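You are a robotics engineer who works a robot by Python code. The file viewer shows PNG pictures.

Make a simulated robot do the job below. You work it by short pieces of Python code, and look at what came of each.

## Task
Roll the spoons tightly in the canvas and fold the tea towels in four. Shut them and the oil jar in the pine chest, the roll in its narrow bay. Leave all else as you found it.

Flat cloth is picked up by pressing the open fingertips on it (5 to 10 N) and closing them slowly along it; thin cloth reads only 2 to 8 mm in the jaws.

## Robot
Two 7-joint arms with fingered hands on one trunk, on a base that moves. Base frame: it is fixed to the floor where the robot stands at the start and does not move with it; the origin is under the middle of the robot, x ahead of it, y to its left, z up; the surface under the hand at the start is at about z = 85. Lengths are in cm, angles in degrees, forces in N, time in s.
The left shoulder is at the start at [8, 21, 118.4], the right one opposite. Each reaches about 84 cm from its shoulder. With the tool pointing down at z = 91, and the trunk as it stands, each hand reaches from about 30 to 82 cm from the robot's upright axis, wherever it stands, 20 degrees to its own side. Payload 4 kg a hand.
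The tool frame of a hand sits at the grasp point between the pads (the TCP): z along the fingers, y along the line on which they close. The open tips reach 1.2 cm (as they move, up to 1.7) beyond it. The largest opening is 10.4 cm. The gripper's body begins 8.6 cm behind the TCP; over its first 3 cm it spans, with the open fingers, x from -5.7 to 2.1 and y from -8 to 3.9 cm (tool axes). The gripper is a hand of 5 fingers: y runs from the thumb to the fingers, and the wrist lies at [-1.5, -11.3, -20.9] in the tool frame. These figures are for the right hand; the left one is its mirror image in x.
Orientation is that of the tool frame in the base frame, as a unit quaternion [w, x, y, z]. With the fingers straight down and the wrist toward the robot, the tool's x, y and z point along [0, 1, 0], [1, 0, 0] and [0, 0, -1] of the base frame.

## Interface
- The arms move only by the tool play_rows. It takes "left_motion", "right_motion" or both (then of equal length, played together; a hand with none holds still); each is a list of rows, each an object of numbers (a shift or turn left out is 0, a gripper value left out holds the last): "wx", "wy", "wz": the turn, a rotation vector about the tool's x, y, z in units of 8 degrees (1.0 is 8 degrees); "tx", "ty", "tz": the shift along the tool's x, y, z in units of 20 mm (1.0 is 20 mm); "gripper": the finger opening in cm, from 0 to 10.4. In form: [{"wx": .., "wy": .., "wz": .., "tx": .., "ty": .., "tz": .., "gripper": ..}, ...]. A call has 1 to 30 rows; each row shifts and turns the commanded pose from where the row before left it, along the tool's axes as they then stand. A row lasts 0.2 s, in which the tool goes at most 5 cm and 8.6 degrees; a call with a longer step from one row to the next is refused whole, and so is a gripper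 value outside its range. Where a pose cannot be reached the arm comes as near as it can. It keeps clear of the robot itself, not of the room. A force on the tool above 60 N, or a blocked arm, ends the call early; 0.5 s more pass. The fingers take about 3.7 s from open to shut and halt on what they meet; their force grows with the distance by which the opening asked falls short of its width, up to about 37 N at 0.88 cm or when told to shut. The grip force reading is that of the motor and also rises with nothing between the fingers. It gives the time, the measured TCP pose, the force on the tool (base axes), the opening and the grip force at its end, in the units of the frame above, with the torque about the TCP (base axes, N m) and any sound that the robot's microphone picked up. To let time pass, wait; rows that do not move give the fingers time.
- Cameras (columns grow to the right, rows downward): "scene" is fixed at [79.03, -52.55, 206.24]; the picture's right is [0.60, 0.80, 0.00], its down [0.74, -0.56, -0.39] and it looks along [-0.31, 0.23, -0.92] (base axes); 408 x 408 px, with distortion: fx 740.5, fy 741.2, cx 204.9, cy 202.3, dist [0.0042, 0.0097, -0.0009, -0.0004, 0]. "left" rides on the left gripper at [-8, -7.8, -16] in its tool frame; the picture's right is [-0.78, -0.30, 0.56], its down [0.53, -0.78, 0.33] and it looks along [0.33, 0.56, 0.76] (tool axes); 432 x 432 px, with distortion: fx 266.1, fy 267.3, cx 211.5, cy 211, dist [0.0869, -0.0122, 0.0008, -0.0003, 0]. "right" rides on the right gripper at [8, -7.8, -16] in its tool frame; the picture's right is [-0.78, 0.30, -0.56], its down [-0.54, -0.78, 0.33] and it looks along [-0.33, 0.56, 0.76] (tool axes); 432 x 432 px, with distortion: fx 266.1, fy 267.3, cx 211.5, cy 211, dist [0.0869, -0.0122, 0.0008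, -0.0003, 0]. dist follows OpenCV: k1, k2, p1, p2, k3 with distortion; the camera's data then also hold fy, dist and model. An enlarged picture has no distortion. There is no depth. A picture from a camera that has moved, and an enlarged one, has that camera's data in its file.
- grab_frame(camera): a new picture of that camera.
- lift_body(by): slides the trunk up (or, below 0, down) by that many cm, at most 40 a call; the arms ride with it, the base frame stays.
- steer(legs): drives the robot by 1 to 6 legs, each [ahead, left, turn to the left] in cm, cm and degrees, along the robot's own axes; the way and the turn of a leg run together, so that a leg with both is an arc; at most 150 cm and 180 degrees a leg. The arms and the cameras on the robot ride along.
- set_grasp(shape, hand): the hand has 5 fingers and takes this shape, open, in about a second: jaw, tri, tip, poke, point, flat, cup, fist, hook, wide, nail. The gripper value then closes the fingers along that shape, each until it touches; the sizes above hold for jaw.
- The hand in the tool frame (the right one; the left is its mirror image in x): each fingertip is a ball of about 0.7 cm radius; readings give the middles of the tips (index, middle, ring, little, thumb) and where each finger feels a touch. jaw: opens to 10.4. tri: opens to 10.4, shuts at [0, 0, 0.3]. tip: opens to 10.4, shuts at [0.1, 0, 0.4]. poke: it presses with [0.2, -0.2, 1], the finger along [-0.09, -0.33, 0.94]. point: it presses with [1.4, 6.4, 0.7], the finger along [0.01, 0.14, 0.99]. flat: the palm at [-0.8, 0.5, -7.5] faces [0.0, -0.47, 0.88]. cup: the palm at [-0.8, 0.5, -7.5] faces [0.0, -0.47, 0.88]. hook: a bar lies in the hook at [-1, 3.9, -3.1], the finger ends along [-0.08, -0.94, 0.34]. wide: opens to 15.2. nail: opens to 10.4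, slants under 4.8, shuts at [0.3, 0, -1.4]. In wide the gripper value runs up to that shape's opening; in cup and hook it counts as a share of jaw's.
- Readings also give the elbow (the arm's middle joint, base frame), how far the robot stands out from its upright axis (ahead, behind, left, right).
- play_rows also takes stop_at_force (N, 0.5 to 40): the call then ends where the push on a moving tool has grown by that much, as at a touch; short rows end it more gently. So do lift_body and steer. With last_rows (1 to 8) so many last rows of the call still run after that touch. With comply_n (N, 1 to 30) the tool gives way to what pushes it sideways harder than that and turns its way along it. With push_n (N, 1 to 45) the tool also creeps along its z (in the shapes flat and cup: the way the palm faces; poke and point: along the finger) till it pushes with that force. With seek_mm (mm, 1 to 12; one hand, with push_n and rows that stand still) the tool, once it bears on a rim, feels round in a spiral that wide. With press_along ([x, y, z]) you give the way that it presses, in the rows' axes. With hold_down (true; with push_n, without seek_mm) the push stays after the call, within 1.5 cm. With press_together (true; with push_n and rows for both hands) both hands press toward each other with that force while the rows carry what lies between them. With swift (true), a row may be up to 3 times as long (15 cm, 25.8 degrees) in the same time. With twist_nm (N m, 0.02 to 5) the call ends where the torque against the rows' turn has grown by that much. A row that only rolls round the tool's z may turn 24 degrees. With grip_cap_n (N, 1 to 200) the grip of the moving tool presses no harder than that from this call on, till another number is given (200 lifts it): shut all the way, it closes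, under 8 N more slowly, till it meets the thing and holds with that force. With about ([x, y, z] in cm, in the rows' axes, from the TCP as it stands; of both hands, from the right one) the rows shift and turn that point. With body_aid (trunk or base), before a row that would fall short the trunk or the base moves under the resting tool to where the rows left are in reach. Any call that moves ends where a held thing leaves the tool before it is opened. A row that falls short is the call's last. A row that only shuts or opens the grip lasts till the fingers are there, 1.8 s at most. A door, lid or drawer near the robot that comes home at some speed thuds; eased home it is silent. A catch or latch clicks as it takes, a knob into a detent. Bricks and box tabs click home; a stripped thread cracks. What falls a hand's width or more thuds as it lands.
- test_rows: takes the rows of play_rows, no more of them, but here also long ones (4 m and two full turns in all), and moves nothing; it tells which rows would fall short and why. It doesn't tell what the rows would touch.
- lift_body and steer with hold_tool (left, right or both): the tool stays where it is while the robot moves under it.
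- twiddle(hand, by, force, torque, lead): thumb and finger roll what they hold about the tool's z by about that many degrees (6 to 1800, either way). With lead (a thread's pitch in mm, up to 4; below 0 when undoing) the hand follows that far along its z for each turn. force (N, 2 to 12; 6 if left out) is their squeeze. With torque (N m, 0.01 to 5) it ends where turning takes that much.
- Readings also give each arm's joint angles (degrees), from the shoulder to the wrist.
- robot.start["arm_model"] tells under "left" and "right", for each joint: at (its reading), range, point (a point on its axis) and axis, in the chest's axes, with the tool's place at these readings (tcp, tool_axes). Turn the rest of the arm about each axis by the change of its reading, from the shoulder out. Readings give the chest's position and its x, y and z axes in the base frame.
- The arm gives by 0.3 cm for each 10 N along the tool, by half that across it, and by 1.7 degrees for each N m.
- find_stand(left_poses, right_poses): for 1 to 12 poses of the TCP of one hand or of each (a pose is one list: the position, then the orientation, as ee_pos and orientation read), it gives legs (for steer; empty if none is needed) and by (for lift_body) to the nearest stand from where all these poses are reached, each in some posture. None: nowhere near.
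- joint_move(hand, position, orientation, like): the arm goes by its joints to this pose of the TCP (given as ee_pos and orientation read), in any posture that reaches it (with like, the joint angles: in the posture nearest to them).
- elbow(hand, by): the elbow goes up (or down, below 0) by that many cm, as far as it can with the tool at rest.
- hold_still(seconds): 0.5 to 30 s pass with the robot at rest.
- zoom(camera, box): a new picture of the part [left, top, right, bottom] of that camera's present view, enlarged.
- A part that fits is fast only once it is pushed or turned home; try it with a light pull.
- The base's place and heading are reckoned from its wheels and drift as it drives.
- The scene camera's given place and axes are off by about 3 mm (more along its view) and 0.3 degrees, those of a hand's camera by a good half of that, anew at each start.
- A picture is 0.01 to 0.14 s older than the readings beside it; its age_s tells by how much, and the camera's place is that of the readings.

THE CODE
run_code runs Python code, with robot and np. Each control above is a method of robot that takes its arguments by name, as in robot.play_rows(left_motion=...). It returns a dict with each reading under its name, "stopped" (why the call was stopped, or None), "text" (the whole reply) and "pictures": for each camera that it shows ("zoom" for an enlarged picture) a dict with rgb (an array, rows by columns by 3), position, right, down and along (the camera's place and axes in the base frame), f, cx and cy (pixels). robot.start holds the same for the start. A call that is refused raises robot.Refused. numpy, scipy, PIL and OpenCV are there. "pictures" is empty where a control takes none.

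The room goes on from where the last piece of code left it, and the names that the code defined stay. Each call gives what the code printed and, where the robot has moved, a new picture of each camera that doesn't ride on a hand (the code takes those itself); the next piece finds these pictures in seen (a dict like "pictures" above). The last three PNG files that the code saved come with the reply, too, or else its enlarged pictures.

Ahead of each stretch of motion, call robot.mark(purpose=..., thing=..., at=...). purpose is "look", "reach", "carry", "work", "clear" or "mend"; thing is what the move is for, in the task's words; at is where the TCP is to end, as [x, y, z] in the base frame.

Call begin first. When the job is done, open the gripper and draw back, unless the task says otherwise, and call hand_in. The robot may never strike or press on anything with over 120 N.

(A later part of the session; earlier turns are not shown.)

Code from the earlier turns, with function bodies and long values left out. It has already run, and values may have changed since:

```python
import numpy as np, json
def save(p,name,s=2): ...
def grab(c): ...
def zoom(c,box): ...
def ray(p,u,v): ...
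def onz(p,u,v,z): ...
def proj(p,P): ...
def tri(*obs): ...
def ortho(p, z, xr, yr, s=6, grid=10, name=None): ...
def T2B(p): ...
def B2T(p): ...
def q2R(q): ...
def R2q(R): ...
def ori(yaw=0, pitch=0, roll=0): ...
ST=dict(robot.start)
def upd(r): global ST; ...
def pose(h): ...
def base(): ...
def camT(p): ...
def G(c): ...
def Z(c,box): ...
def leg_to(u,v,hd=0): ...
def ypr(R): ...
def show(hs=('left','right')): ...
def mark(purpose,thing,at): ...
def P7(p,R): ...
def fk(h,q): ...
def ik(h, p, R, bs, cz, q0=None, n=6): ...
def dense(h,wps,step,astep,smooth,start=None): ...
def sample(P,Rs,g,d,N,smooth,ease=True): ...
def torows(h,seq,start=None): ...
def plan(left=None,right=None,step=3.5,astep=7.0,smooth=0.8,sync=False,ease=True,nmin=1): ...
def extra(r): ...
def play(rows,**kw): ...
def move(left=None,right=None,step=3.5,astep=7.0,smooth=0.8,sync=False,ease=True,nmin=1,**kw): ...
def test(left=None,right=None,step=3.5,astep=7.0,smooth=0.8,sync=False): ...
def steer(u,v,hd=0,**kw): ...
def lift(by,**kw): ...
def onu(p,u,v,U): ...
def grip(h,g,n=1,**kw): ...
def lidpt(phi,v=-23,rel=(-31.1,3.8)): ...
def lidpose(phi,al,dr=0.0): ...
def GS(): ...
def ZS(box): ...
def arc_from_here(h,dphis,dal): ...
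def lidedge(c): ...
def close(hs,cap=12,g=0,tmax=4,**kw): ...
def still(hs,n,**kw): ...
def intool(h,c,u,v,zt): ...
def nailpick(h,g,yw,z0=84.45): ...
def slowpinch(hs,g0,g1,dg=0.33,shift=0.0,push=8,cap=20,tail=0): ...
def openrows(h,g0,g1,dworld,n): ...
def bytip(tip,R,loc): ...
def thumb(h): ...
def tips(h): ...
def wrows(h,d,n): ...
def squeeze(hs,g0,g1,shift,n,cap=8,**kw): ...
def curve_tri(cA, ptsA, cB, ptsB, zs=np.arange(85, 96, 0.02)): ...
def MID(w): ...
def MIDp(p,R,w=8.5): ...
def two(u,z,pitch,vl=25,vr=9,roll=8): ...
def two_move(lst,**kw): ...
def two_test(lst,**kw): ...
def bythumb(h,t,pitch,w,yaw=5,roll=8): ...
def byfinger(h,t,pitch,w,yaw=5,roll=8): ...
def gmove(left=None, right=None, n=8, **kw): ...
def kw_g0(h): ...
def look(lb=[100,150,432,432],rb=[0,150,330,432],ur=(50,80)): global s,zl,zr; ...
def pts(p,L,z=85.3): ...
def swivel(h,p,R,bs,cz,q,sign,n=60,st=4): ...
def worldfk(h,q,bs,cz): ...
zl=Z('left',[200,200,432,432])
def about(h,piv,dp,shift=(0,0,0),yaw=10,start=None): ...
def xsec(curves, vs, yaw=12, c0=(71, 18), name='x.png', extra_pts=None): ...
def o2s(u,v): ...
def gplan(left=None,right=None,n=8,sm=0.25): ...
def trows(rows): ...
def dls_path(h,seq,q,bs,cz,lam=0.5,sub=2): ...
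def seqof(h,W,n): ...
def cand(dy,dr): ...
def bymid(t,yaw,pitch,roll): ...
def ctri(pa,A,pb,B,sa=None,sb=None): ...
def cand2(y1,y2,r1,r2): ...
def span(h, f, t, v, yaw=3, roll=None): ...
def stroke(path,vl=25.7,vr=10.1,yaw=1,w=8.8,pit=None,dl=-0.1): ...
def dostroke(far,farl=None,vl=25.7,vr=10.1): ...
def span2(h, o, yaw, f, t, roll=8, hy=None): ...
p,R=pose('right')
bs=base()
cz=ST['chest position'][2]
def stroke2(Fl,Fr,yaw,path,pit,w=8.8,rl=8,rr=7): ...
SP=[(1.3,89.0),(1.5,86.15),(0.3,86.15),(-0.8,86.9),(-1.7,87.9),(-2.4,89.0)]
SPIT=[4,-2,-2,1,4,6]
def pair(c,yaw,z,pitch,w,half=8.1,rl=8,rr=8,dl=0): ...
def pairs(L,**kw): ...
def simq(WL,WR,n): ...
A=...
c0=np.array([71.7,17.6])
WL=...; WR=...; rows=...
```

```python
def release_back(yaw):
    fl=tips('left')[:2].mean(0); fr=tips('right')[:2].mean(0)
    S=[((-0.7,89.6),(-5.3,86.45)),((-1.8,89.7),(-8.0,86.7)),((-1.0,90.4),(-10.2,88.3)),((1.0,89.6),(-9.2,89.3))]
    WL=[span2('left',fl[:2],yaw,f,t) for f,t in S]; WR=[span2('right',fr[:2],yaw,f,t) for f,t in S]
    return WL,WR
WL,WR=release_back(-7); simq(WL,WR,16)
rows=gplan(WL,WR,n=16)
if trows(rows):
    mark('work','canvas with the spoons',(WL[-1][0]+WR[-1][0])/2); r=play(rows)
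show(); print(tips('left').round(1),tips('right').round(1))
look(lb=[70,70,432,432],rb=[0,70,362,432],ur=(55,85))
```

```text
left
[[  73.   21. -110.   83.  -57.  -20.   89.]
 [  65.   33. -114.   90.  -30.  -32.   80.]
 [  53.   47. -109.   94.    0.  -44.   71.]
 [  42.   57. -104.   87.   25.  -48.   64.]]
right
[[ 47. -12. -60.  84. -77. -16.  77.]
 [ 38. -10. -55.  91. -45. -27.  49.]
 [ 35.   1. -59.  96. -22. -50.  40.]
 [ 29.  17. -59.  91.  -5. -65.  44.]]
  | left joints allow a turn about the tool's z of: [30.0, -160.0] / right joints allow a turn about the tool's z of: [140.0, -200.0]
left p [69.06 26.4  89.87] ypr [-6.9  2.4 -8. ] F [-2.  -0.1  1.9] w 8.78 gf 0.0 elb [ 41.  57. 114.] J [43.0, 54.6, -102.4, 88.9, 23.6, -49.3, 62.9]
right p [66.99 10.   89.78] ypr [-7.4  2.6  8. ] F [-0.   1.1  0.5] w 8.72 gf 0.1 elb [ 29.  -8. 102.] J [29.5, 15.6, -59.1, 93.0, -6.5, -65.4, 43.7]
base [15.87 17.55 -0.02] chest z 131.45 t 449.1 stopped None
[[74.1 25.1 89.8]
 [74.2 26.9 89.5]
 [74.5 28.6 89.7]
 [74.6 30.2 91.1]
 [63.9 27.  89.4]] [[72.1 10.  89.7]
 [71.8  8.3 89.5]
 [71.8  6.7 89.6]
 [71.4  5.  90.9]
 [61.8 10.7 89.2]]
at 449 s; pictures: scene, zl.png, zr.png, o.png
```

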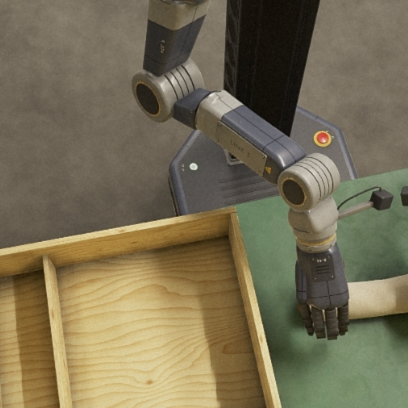

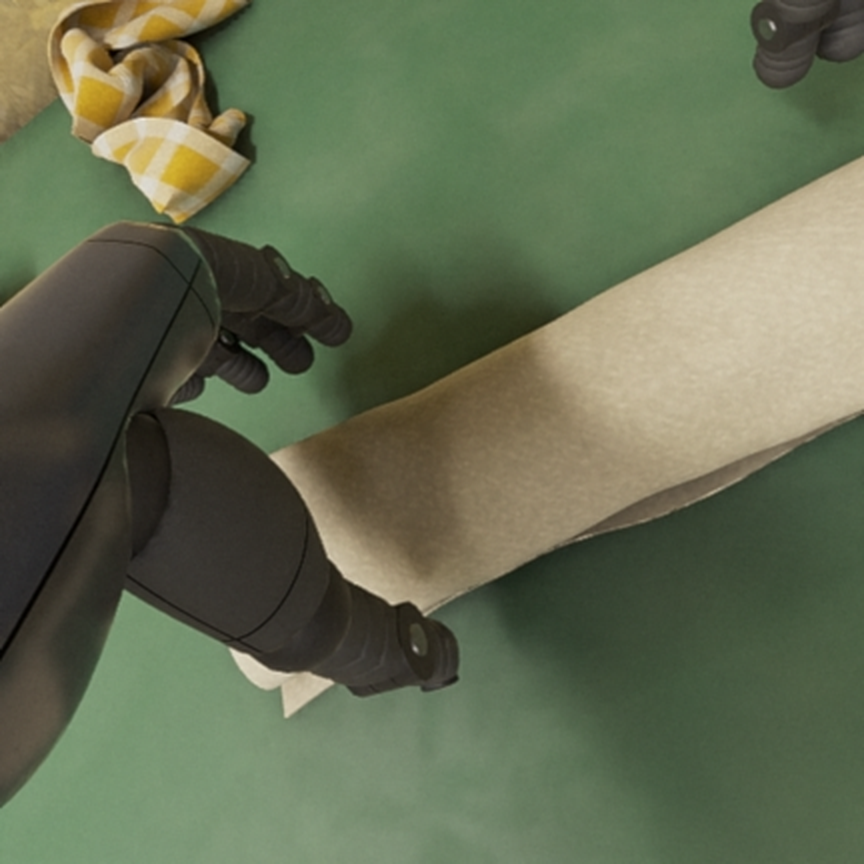

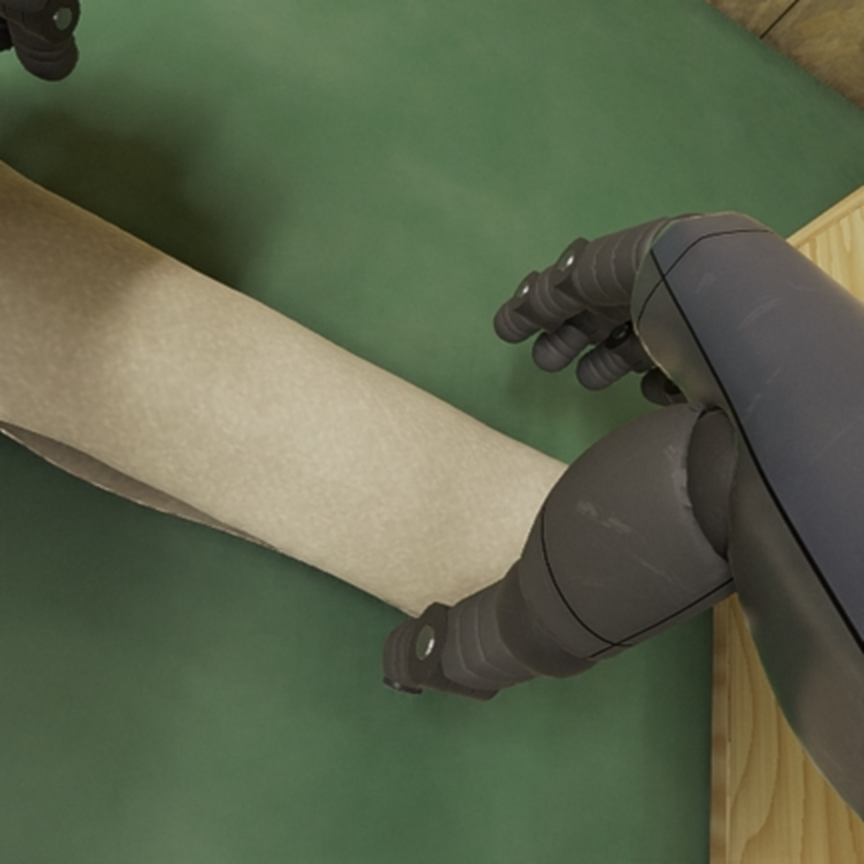

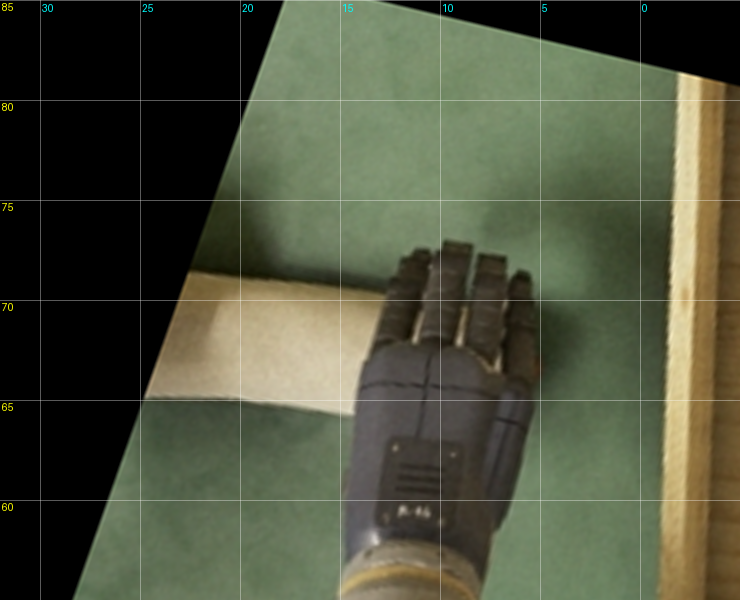

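```python
c0=np.array([67.7,17.6])
WL,WR=pairs([(c0,-7,87.35,-10,8.4)])
rows=gplan(WL,WR,n=4)
if trows(rows):
    mark('reach','canvas with the spoons',np.r_[c0,87.3]); r=play(rows)
    WL,WR=pairs([(c0,-7,87.0,-10,3.5)])
    mark('work','canvas with the spoons',np.r_[c0,87.0]); r=play(gplan(WL,WR,n=10),grip_cap_n=8); show()
    if r['stopped']: r=grip(['left','right'],3.5,3)
    WL,WR=pairs([(c0+[0.1,0],-7,87.2,5,3.5),(c0+[0.0,0],-7,87.65,24,3.5),(c0+[-0.3,0],-7,88.25,43,3.5)])
    simq(WL,WR,9)
    rows=gplan(WL,WR,n=10)
    for k in rows:
        for r_ in rows[k]: r_.pop('gripper')
    if trows(rows):
        mark('work','canvas with the spoons',(WL[-1][0]+WR[-1][0])/2); r=play(rows); show()
        look(lb=[70,70,432,432],rb=[0,70,362,432],ur=(55,85))
```

```text
| left joints allow a turn about the tool's z of: [100.0, -110.0] / right joints allow a turn about the tool's z of: [120.0, -130.0]
  | right_touch: [-, -, -, -, [-0.28, -1.77, 0.26]] / left joints allow a turn about the tool's z of: [100.0, -110.0] / right joints allow a turn about the tool's z of: [120.0, -130.0]
left p [68.73 25.69 86.97] ypr [-7.  -9.8 -7.9] F [-0.5  1.2  3. ] w 3.07 gf 2.4 elb [ 44.  55. 116.] J [34.0, 58.0, -99.8, 77.9, 42.1, -51.8, 55.0]
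right p [66.67  9.54 86.98] ypr [ -6.9 -10.    8.1] F [-0.6 -0.1 -0.4] w 3.57 gf 3.0 elb [ 33.  -9. 104.] J [25.3, 23.6, -55.4, 83.9, 8.1, -71.6, 41.6]
base [15.87 17.55 -0.02] chest z 131.46 t 455.9 stopped None
left
[[  42.   51. -104.   85.   16.  -45.   66.]
 [  59.   34. -110.   87.  -25.  -34.   78.]
 [  90.   16. -124.   81. -100.  -19.  124.]]
right
[[ 31.  12. -59.  89. -10. -57.  43.]
 [ 40.  -7. -57.  90. -38. -30.  46.]
 [ 80. -40. -51.  82. -74.  26.  39.]]
  | left joints allow a turn about the tool's z of: [120.0, -120.0] / right joints allow a turn about the tool's z of: [60.0, -320.0]
left p [68.37 25.72 88.19] ypr [-6.8 42.9 -8.3] F [-0.7 -0.9 -0.4] w 2.1 gf 0.7 elb [ 23.  50. 104.] J [84.7, 19.7, -124.4, 81.3, -94.2, -23.4, 123.1]
right p [66.43  9.62 88.24] ypr [-7.  42.8  8. ] F [-0.9 -1.3  1.4] w 3.25 gf 1.2 elb [ 18.  16. 109.] J [77.1, -39.4, -50.6, 82.7, -71.4, 24.3, 37.9]
base [15.87 17.55 -0.02] chest z 131.5 t 458.8 stopped None
at 459 s; pictures: scene, zl.png, zr.png, o.png
```

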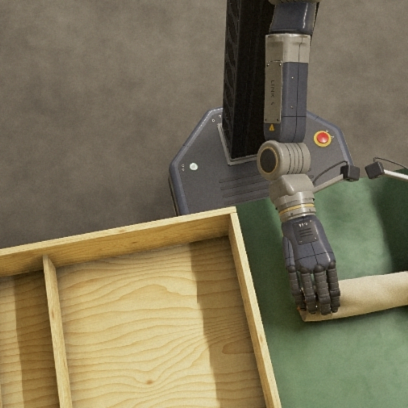

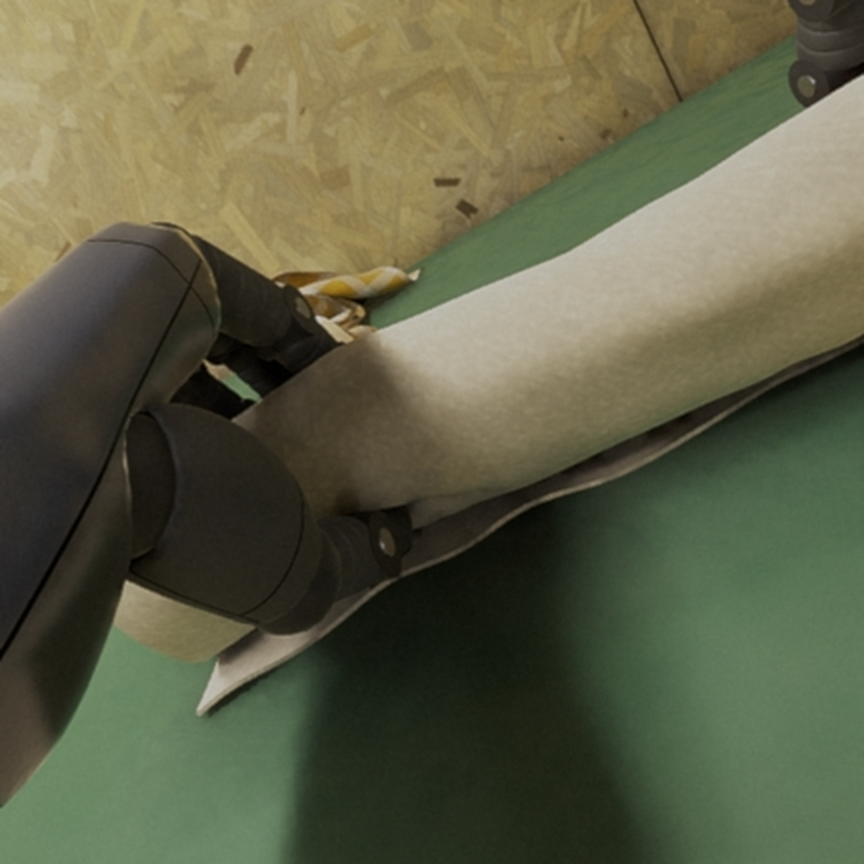

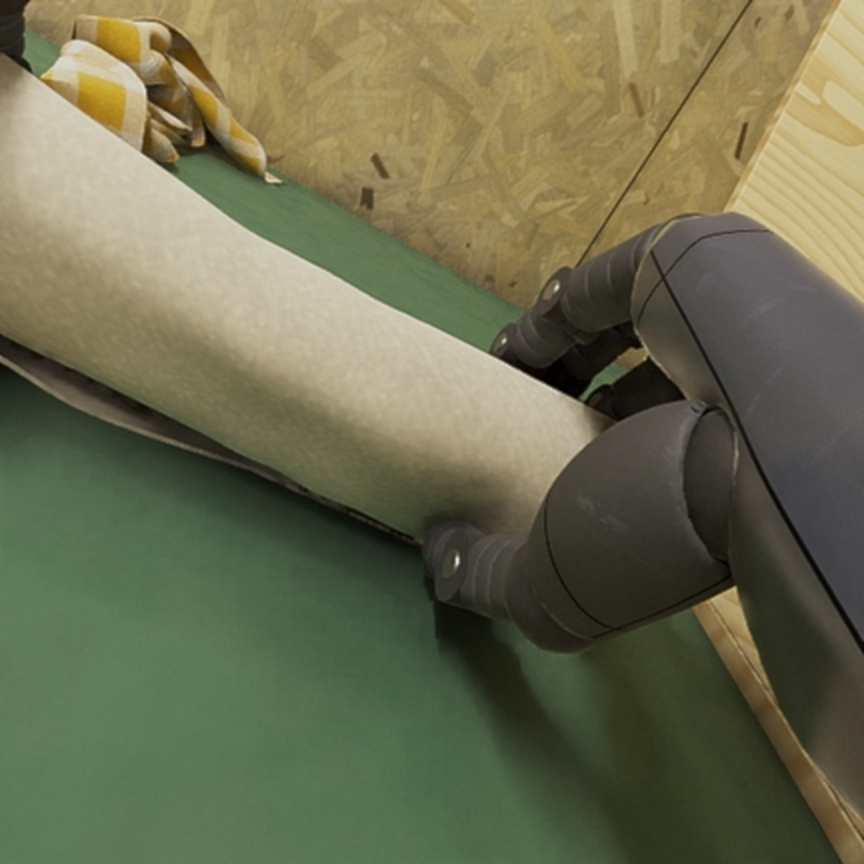

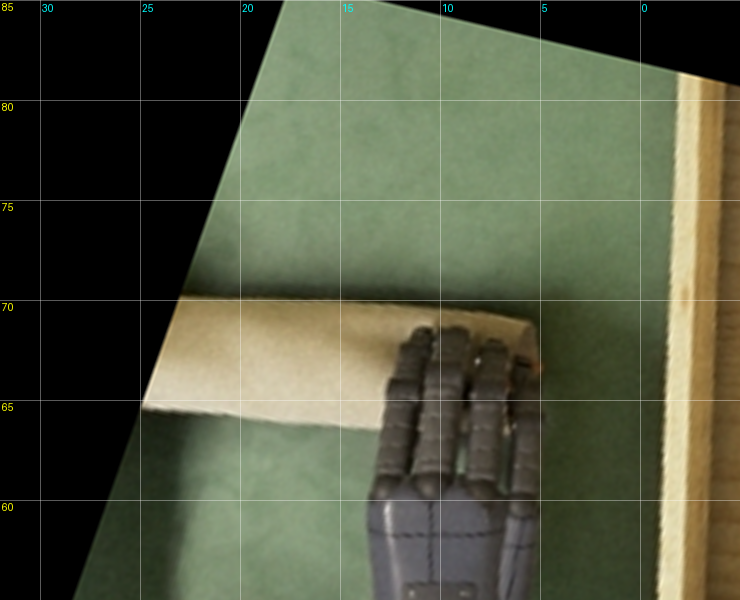

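```python
pts(zl,[(197,714),(400,575),(540,500),(700,430),(860,345)],85.3)
WL,WR=release_back(-7); simq(WL,WR,16)
rows=gplan(WL,WR,n=16); print(trows(rows))
```

```text
(197, 714) [65.8 32.6 85.3]
(400, 575) [67.  26.  85.3]
(540, 500) [66.9 21.6 85.3]
(700, 430) [66.2 17.3 85.3]
(860, 345) [66.1 13.1 85.3]
left
[[  88.   21. -125.   88.  -61.  -21.   91.]
 [  77.   30. -123.   94.  -34.  -32.   77.]
 [  61.   40. -113.   99.   -3.  -46.   66.]
 [  48.   48. -102.   93.   19.  -53.   60.]]
right
[[ 58. -27. -55.  88. -80.  -1.  64.]
 [ 31. -16. -45.  95. -46. -24.  46.]
 [ 27.  -7. -47. 101. -24. -48.  35.]
 [ 25.   8. -49.  97.  -9. -65.  37.]]
True
at 459 s; pictures: scene
```

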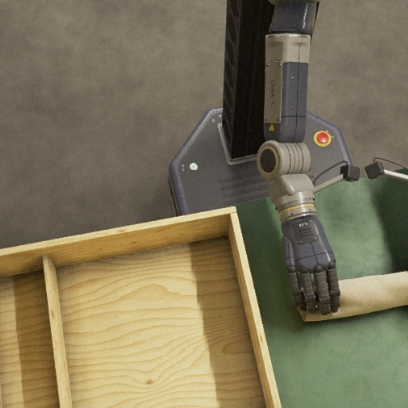

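```python
WL,WR=WL[:3],WR[:3]
WL.append((np.array([66.5,29,95.]),ori(-5,5,-6),8.8)); WR.append((np.array([64.5,10,93.5]),ori(-6,4,6),8.8))
rows=gplan(WL,WR,n=16)
if trows(rows):
    mark('clear','canvas with the spoons',(WL[-1][0]+WR[-1][0])/2); r=play(rows)
show()
l=G('left'); save(l,'l.png'); r=G('right'); save(r,'r.png'); s=GS(); ortho(s,86,(55,85),(-5,32),20,5,'o.png')
```

```text
| left joints allow a turn about the tool's z of: [40.0, -130.0] / right joints allow a turn about the tool's z of: [70.0, -220.0]
left p [66.53 28.87 94.97] ypr [-5.1  4.9 -5.7] F [-1.   0.7 -0.2] w 8.89 gf 0.1 elb [ 37.  59. 114.] J [51.8, 52.7, -100.2, 102.6, 19.7, -60.1, 59.8]
right p [64.51 10.   93.44] ypr [-5.9  3.9  6.1] F [-1.1 -1.4  1. ] w 8.78 gf 0.0 elb [ 27.  -6. 102.] J [18.4, 9.3, -44.7, 102.5, -11.3, -71.5, 35.7]
base [15.87 17.55 -0.02] chest z 131.53 t 462.7 stopped None
at 463 s; pictures: scene, l.png, r.png, o.png
```

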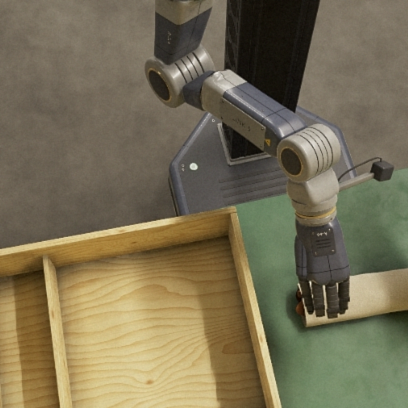

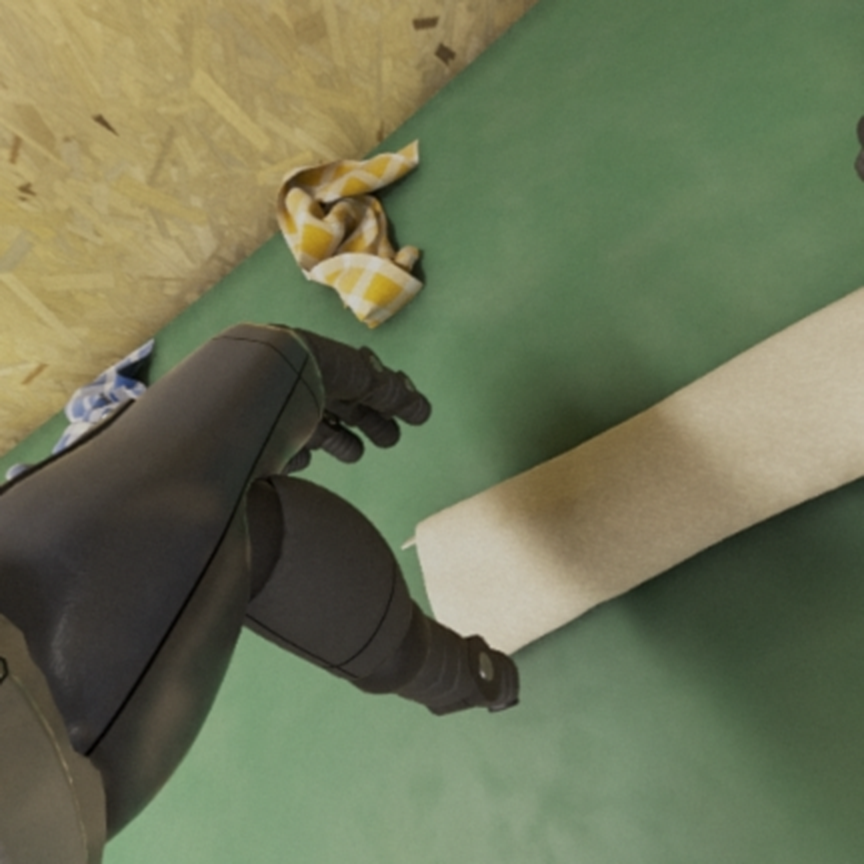

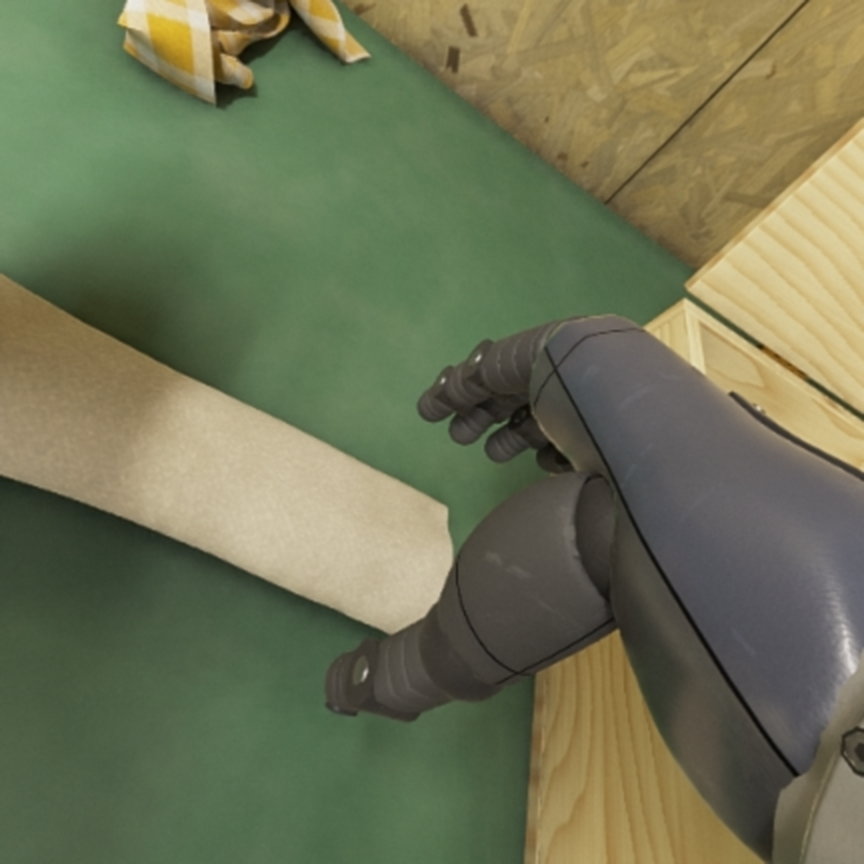

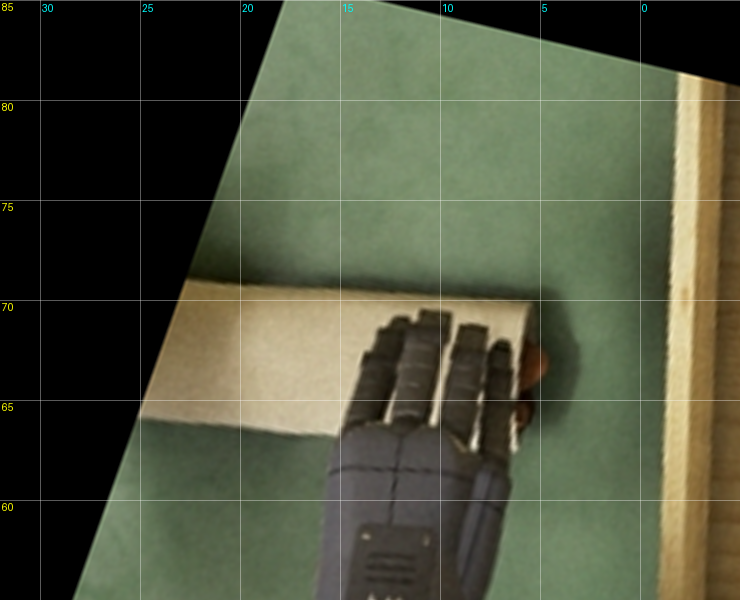

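```python
c=proj(s,[66.5,6.5,86.5])[0]; zs=ZS([c[0]-34,c[1]-34,c[0]+34,c[1]+34]); save(zs,'o.png',2)
z1=Z('left',[180,220,300,340]); save(z1,'zl.png',2)
sp=dict(s); sp['nosc']=1
C=[(l,[(420,520),(520,475),(600,435),(680,390),(770,335),(862,287)],'red'),(l,[(515,652),(600,605),(700,552),(780,513),(862,476)],'orange'),
   (r,[(0,272),(80,318),(170,368),(270,415),(360,460),(448,505)],'blue'),(r,[(0,474),(100,510),(200,548),(300,592),(390,633)],'cyan'),
   (sp,[o2s(71.0,22.5),o2s(70.5,15),o2s(70,5.5)],'black'),(sp,[o2s(64.1,25),o2s(63.2,15),o2s(62.4,6.5)],'gray')]
xsec(C,[22,13],yaw=-4,c0=(67,18))
```

```text
at 463 s; pictures: o.png, zl.png, x.png
```

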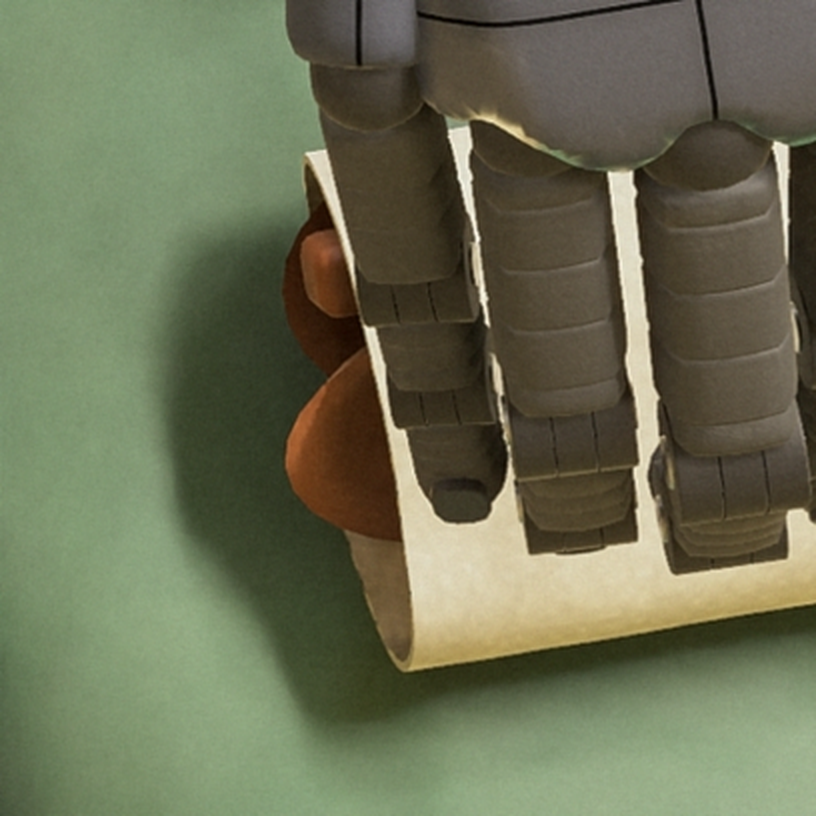

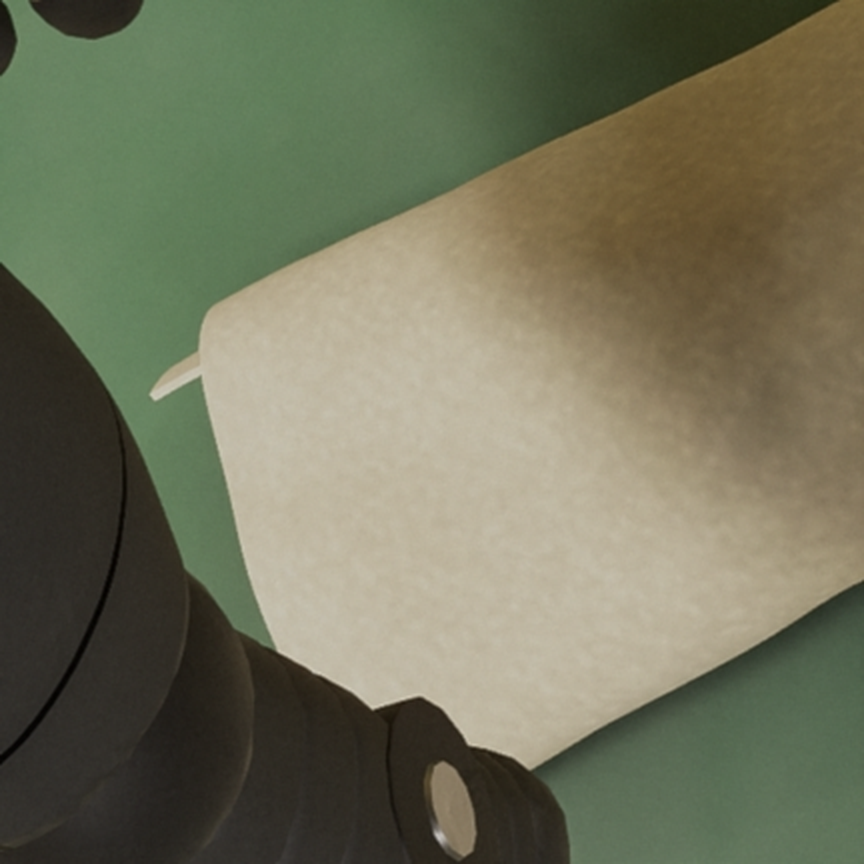

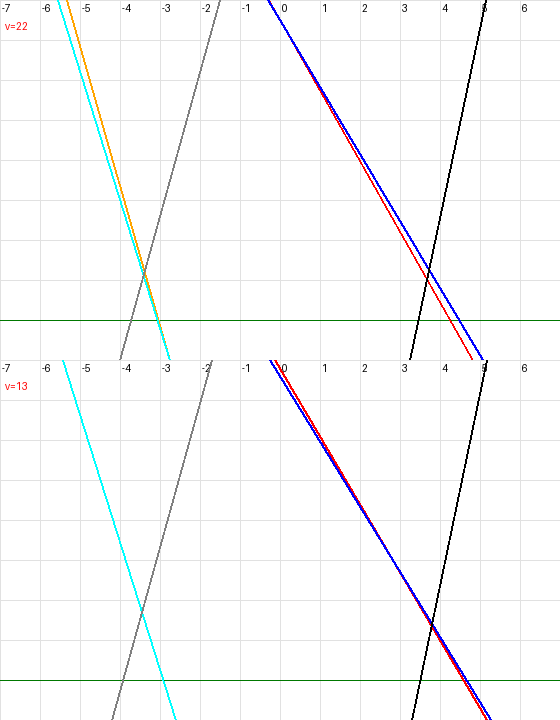

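```python
s=GS(); ortho(s,96.2,(46,88),(-50,0),18,2,'o.png')
zs1=ZS([0,225,100,325]); save(zs1,'z1.png',2)
zs2=ZS([0,318,90,408]); save(zs2,'z2.png',2)
print(s['position'])
```

```text
[ 93.78 -17.23 206.24]
at 463 s; pictures: o.png, z1.png, z2.png
```

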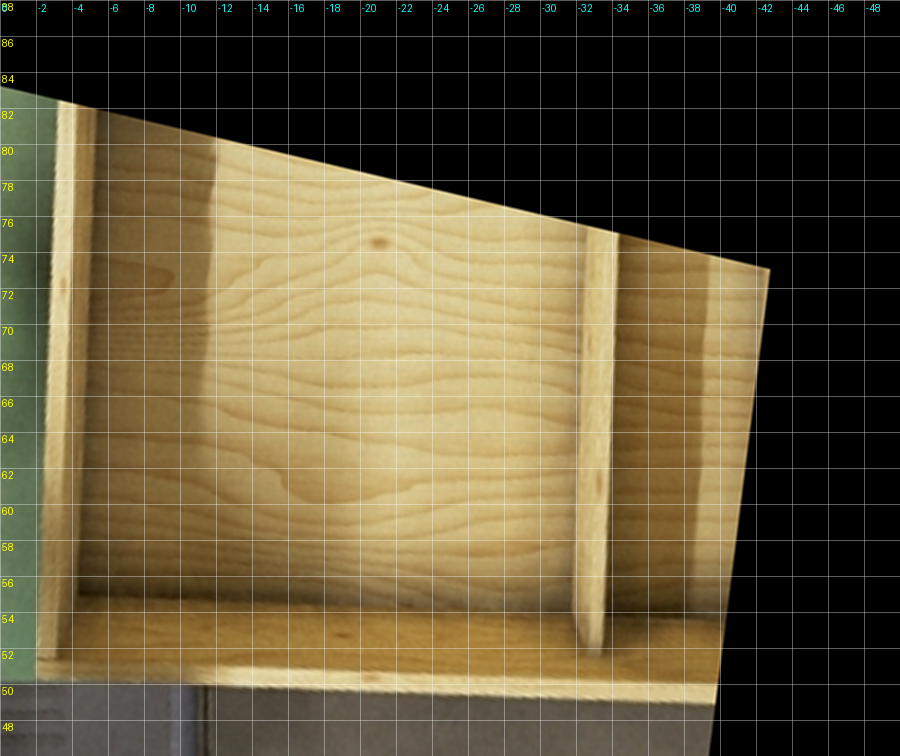

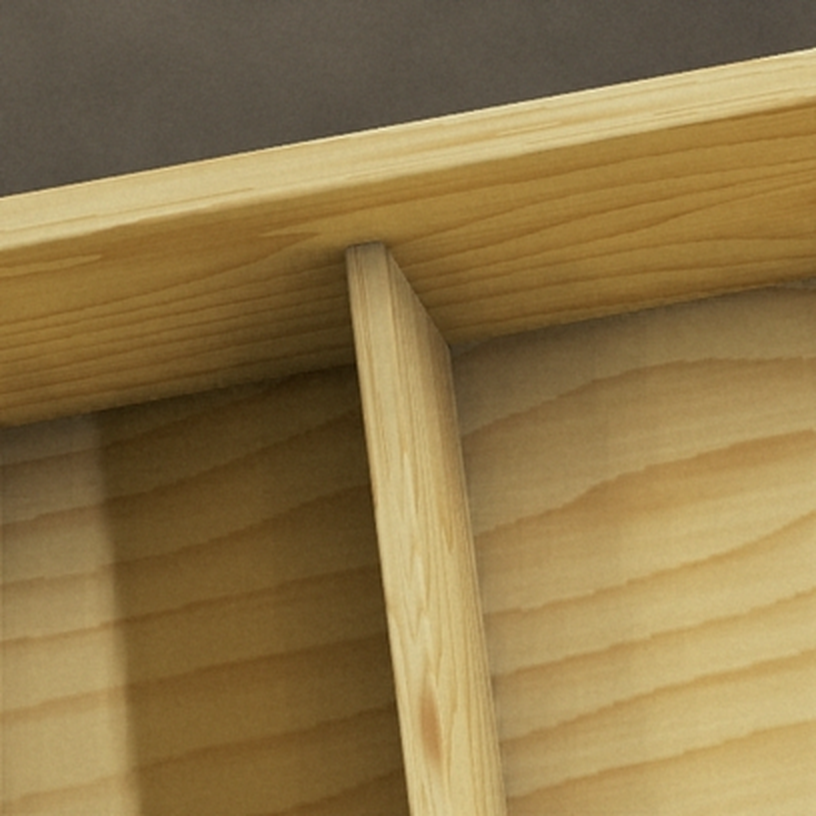

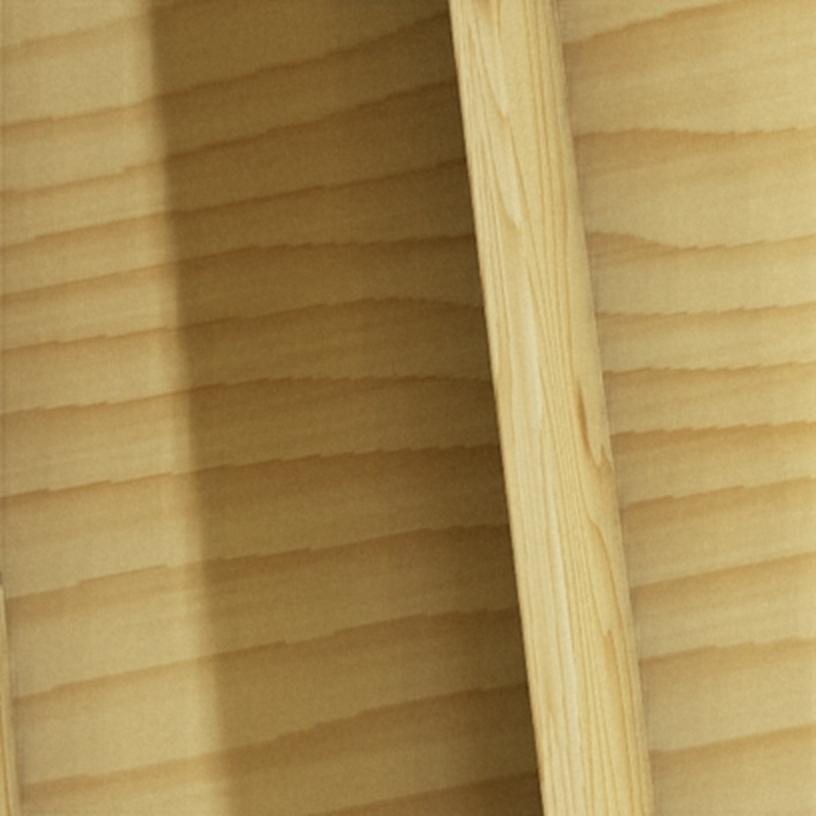

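```python
def P2(p,x,y,z): return onz(p,x/2,y/2,z).round(2)
print('front wall inner top',P2(zs1,0,250,96.2),P2(zs1,350,182,96.2),P2(zs1,816,100,96.2))
print('outer top',P2(zs1,0,197,96.2),P2(zs1,816,48,96.2))
for zf in (85.8,86,86.2): print('floor at wall',zf,P2(zs1,0,428,zf),P2(zs1,452,345,zf),P2(zs1,816,278,zf))
U=P2(zs1,350,182,96.2)[0]
print('divider top at wall',onu(zs1,346/2,247/2,U+0.03).round(2),onu(zs1,384/2,241/2,U+0.05).round(2))
zt=onu(zs1,346/2,247/2,U+0.03)[2]
print('divider right top edge',P2(zs1,408,816,zt),P2(zs2,450,0,zt),P2(zs2,542,816,zt))
print('divider left foot',P2(zs1,507,816,86),P2(zs2,655,816,86))
print('right wall foot',P2(zs2,3,600,86),P2(zs2,20,816,86))
```

```text
front wall inner top [ 50.06 -39.8   96.2 ] [ 50.24 -33.07  96.2 ] [ 50.66 -24.04  96.2 ]
outer top [ 48.99 -39.67  96.2 ] [ 49.6  -23.85  96.2 ]
floor at wall 85.8 [ 49.81 -42.43  85.8 ] [ 50.19 -33.03  85.8 ] [ 50.49 -25.38  85.8 ]
floor at wall 86 [ 49.88 -42.38  86.  ] [ 50.26 -33.    86.  ] [ 50.56 -25.37  86.  ]
floor at wall 86.2 [ 49.95 -42.34  86.2 ] [ 50.33 -32.98  86.2 ] [ 50.64 -25.36  86.2 ]
divider top at wall [ 50.27 -33.82  92.91] [ 50.29 -33.08  92.84]
divider right top edge [ 61.86 -34.36  92.91] [ 60.75 -34.25  92.91] [ 74.6  -34.85  92.91]
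divider left foot [ 60.37 -33.46  86.  ] [ 73.89 -34.01  86.  ]
right wall foot [ 67.58 -44.58  86.  ] [ 71.34 -44.76  86.  ]
at 463 s; pictures: none, as the robot has not moved
```

```python
print(onz(l,420/2,522/2,87.6),onz(l,418/2,545/2,88.0),onz(l,403/2,548/2,87.3),onz(l,440/2,625/2,87.3),onz(l,515/2,652/2,86.3))
print('chest side', onz(s,*proj(s,[66,-2.6,96.2])[0],96.2))
ortho(l,87,(58,80),(22,42),36,2,'o.png')
```

```text
[71.51 32.08 87.6 ] [70.19 32.48 88.  ] [70.94 33.63 87.3 ] [66.38 33.14 87.3 ] [64.01 30.6  86.3 ]
chest side [65.99 -2.6  96.2 ]
at 463 s; pictures: o.png
```

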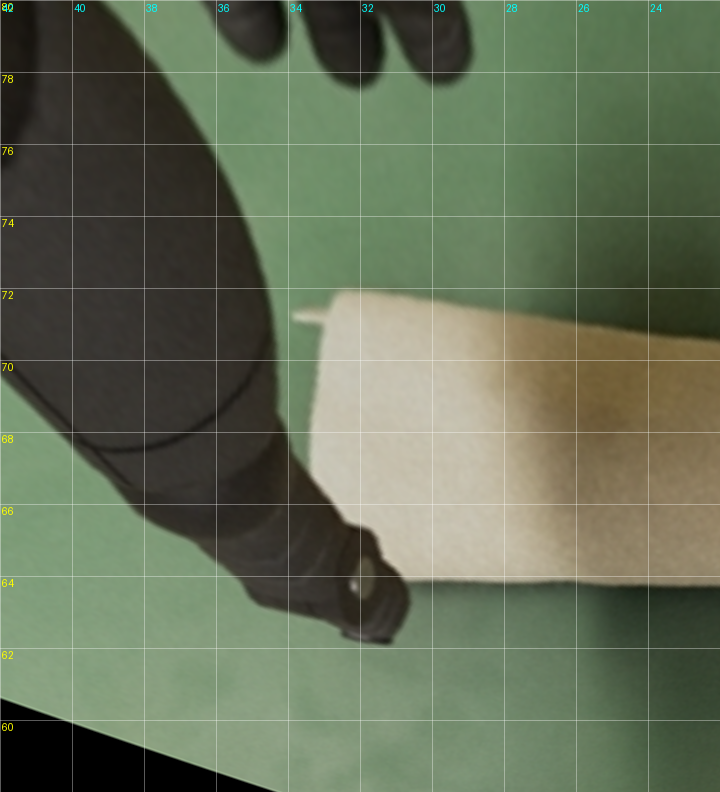

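```python
R0=ori(0,0,-6)
W=[(np.array([67.6,35.5,93.5]),ori(-2,2,-6),5.2),(np.array([67.85,35.8,89.0]),R0,5.2),(np.array([67.85,34.9,86.85]),R0,5.2)]
WR=[(np.array([64.8,8.7,93.6]),ori(-3,2,6),8.8)]
rows=plan(W,WR,step=2.0)
if trows(rows):
    mark('reach','canvas with the spoons',W[-1][0]); r=play(rows)
    W=[(np.array([67.3,25.9,86.85]),R0)]
    rows=plan(W,None,step=0.6)
    if trows(rows):
        mark('work','canvas with the spoons',W[-1][0]); r=play(rows,stop_at_force=6)
show(); print(tips('left').round(1))
l=G('left'); save(l,'l.png'); r=G('right'); save(r,'r.png'); s=GS(); ortho(s,86,(55,85),(-8,32),19,5,'o.png')
```

```text
| left joints allow a turn about the tool's z of: [30.0, -160.0] / right joints allow a turn about the tool's z of: [70.0, -210.0]
  | left joints allow a turn about the tool's z of: [40.0, -150.0]
left p [67.24 25.92 86.9 ] ypr [-0.   0.2 -6.2] F [-0.8  2.7  1.4] w 5.21 gf 0.0 elb [ 39.  54. 110.] J [41.5, 44.3, -98.3, 87.4, 13.6, -57.5, 65.7]
right p [64.77  8.62 93.69] ypr [-3.1  2.3  6.1] F [-0.5 -0.2 -0.7] w 8.78 gf 0.1 elb [ 27.  -6. 102.] J [20.9, 10.5, -43.0, 102.7, -5.5, -72.5, 28.9]
base [15.87 17.55 -0.02] chest z 131.46 t 469.6 stopped None
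[[70.6 25.3 86.6]
 [70.5 26.9 86.4]
 [70.6 28.7 86.6]
 [70.8 30.2 87.6]
 [63.9 25.9 86.5]]
at 470 s; pictures: scene, l.png, r.png, o.png
```

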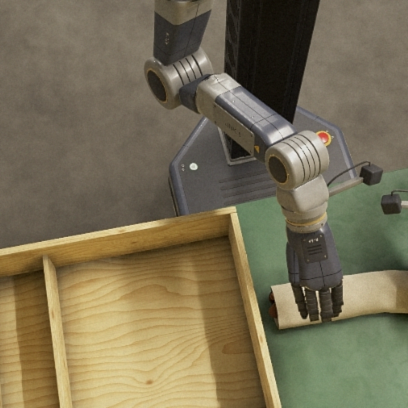

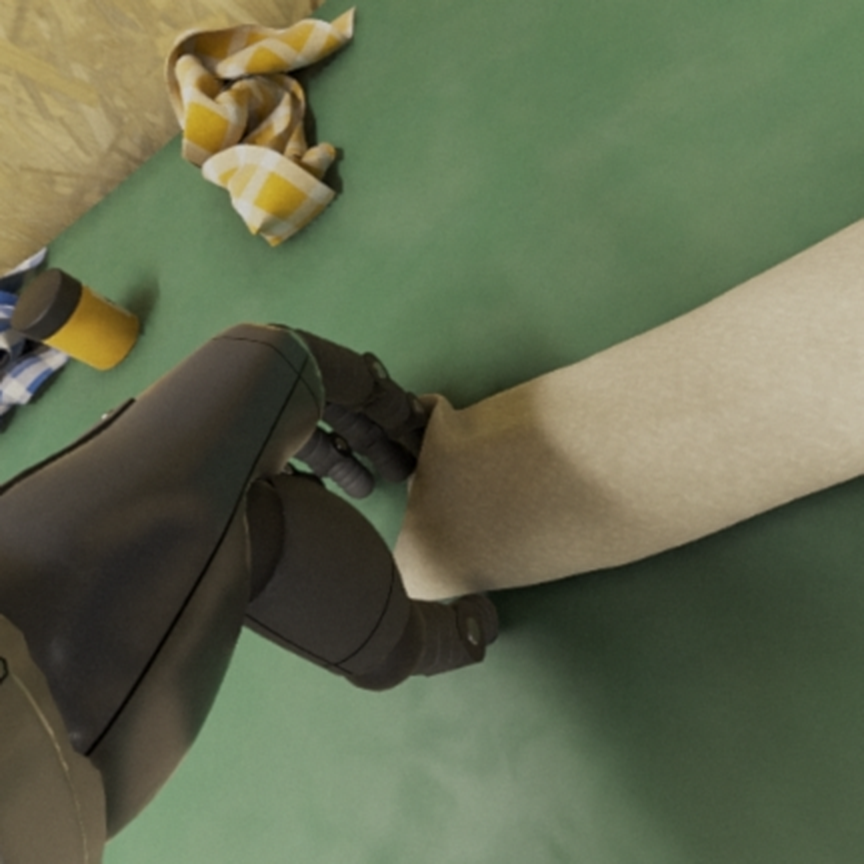

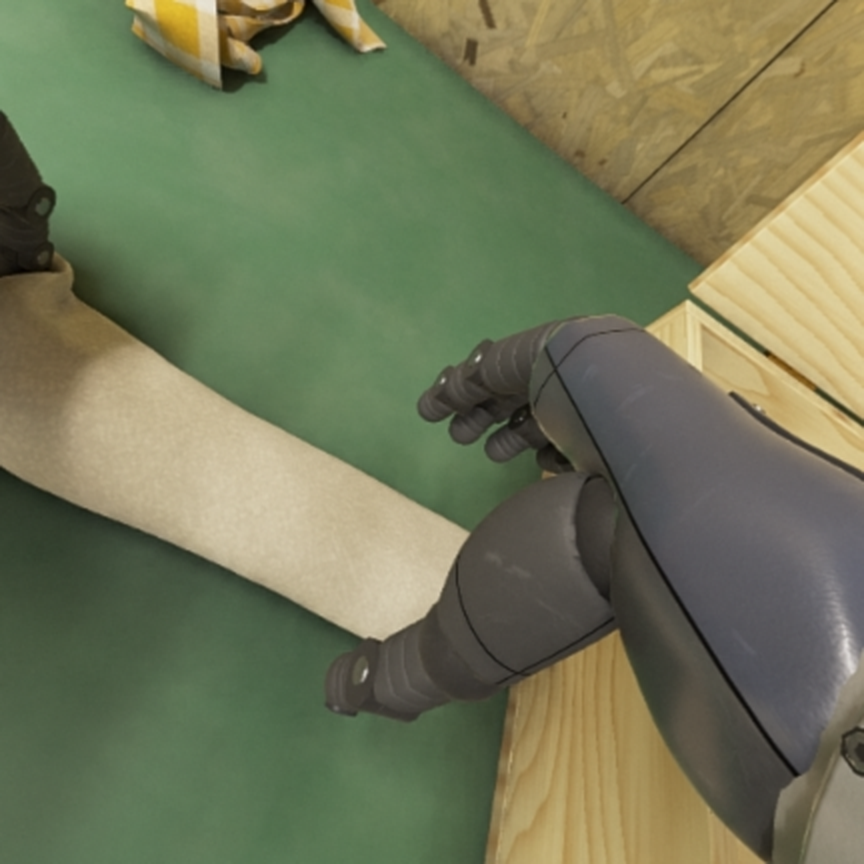

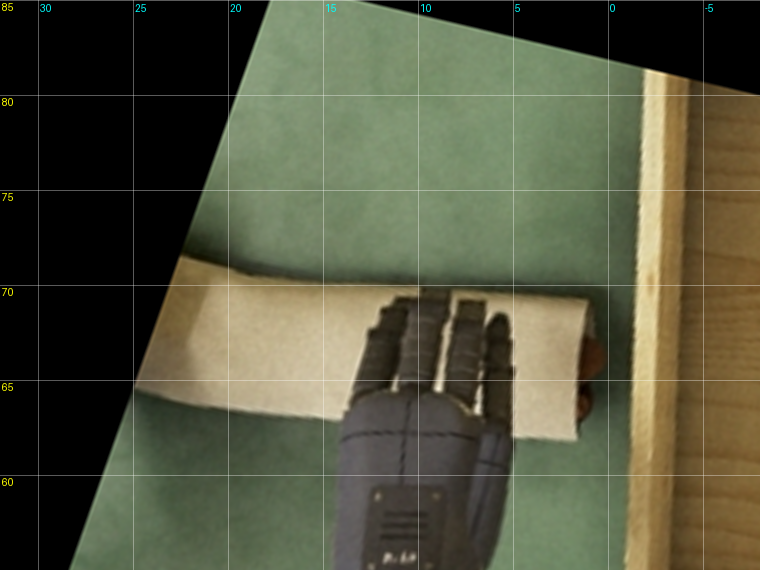

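```python
W=[(np.array([67.4,29.0,86.95]),R0),(np.array([67.4,32.5,88.0]),R0),(np.array([66.0,35,96.0]),ori(-8,4,-4))]
rows=plan(W,None,step=2.0)
if trows(rows):
    mark('clear','canvas with the spoons',W[-1][0]); r=play(rows)
show(['left'])
l=G('left'); save(l,'l.png'); r=G('right'); save(r,'r.png'); s=GS(); ortho(l,87,(56,80),(10,38),28,2,'o.png')
```

```text
| left joints allow a turn about the tool's z of: [30.0, -130.0]
left p [65.99 34.99 96.03] ypr [-7.7  4.1 -3.7] F [0.2 0.6 0.6] w 5.21 gf 0.0 elb [ 34.  63. 116.] J [62.5, 59.0, -102.8, 105.2, 29.3, -54.7, 50.0]
base [15.87 17.55 -0.02] chest z 131.47 t 471.9 stopped None
at 472 s; pictures: scene, l.png, r.png, o.png
```

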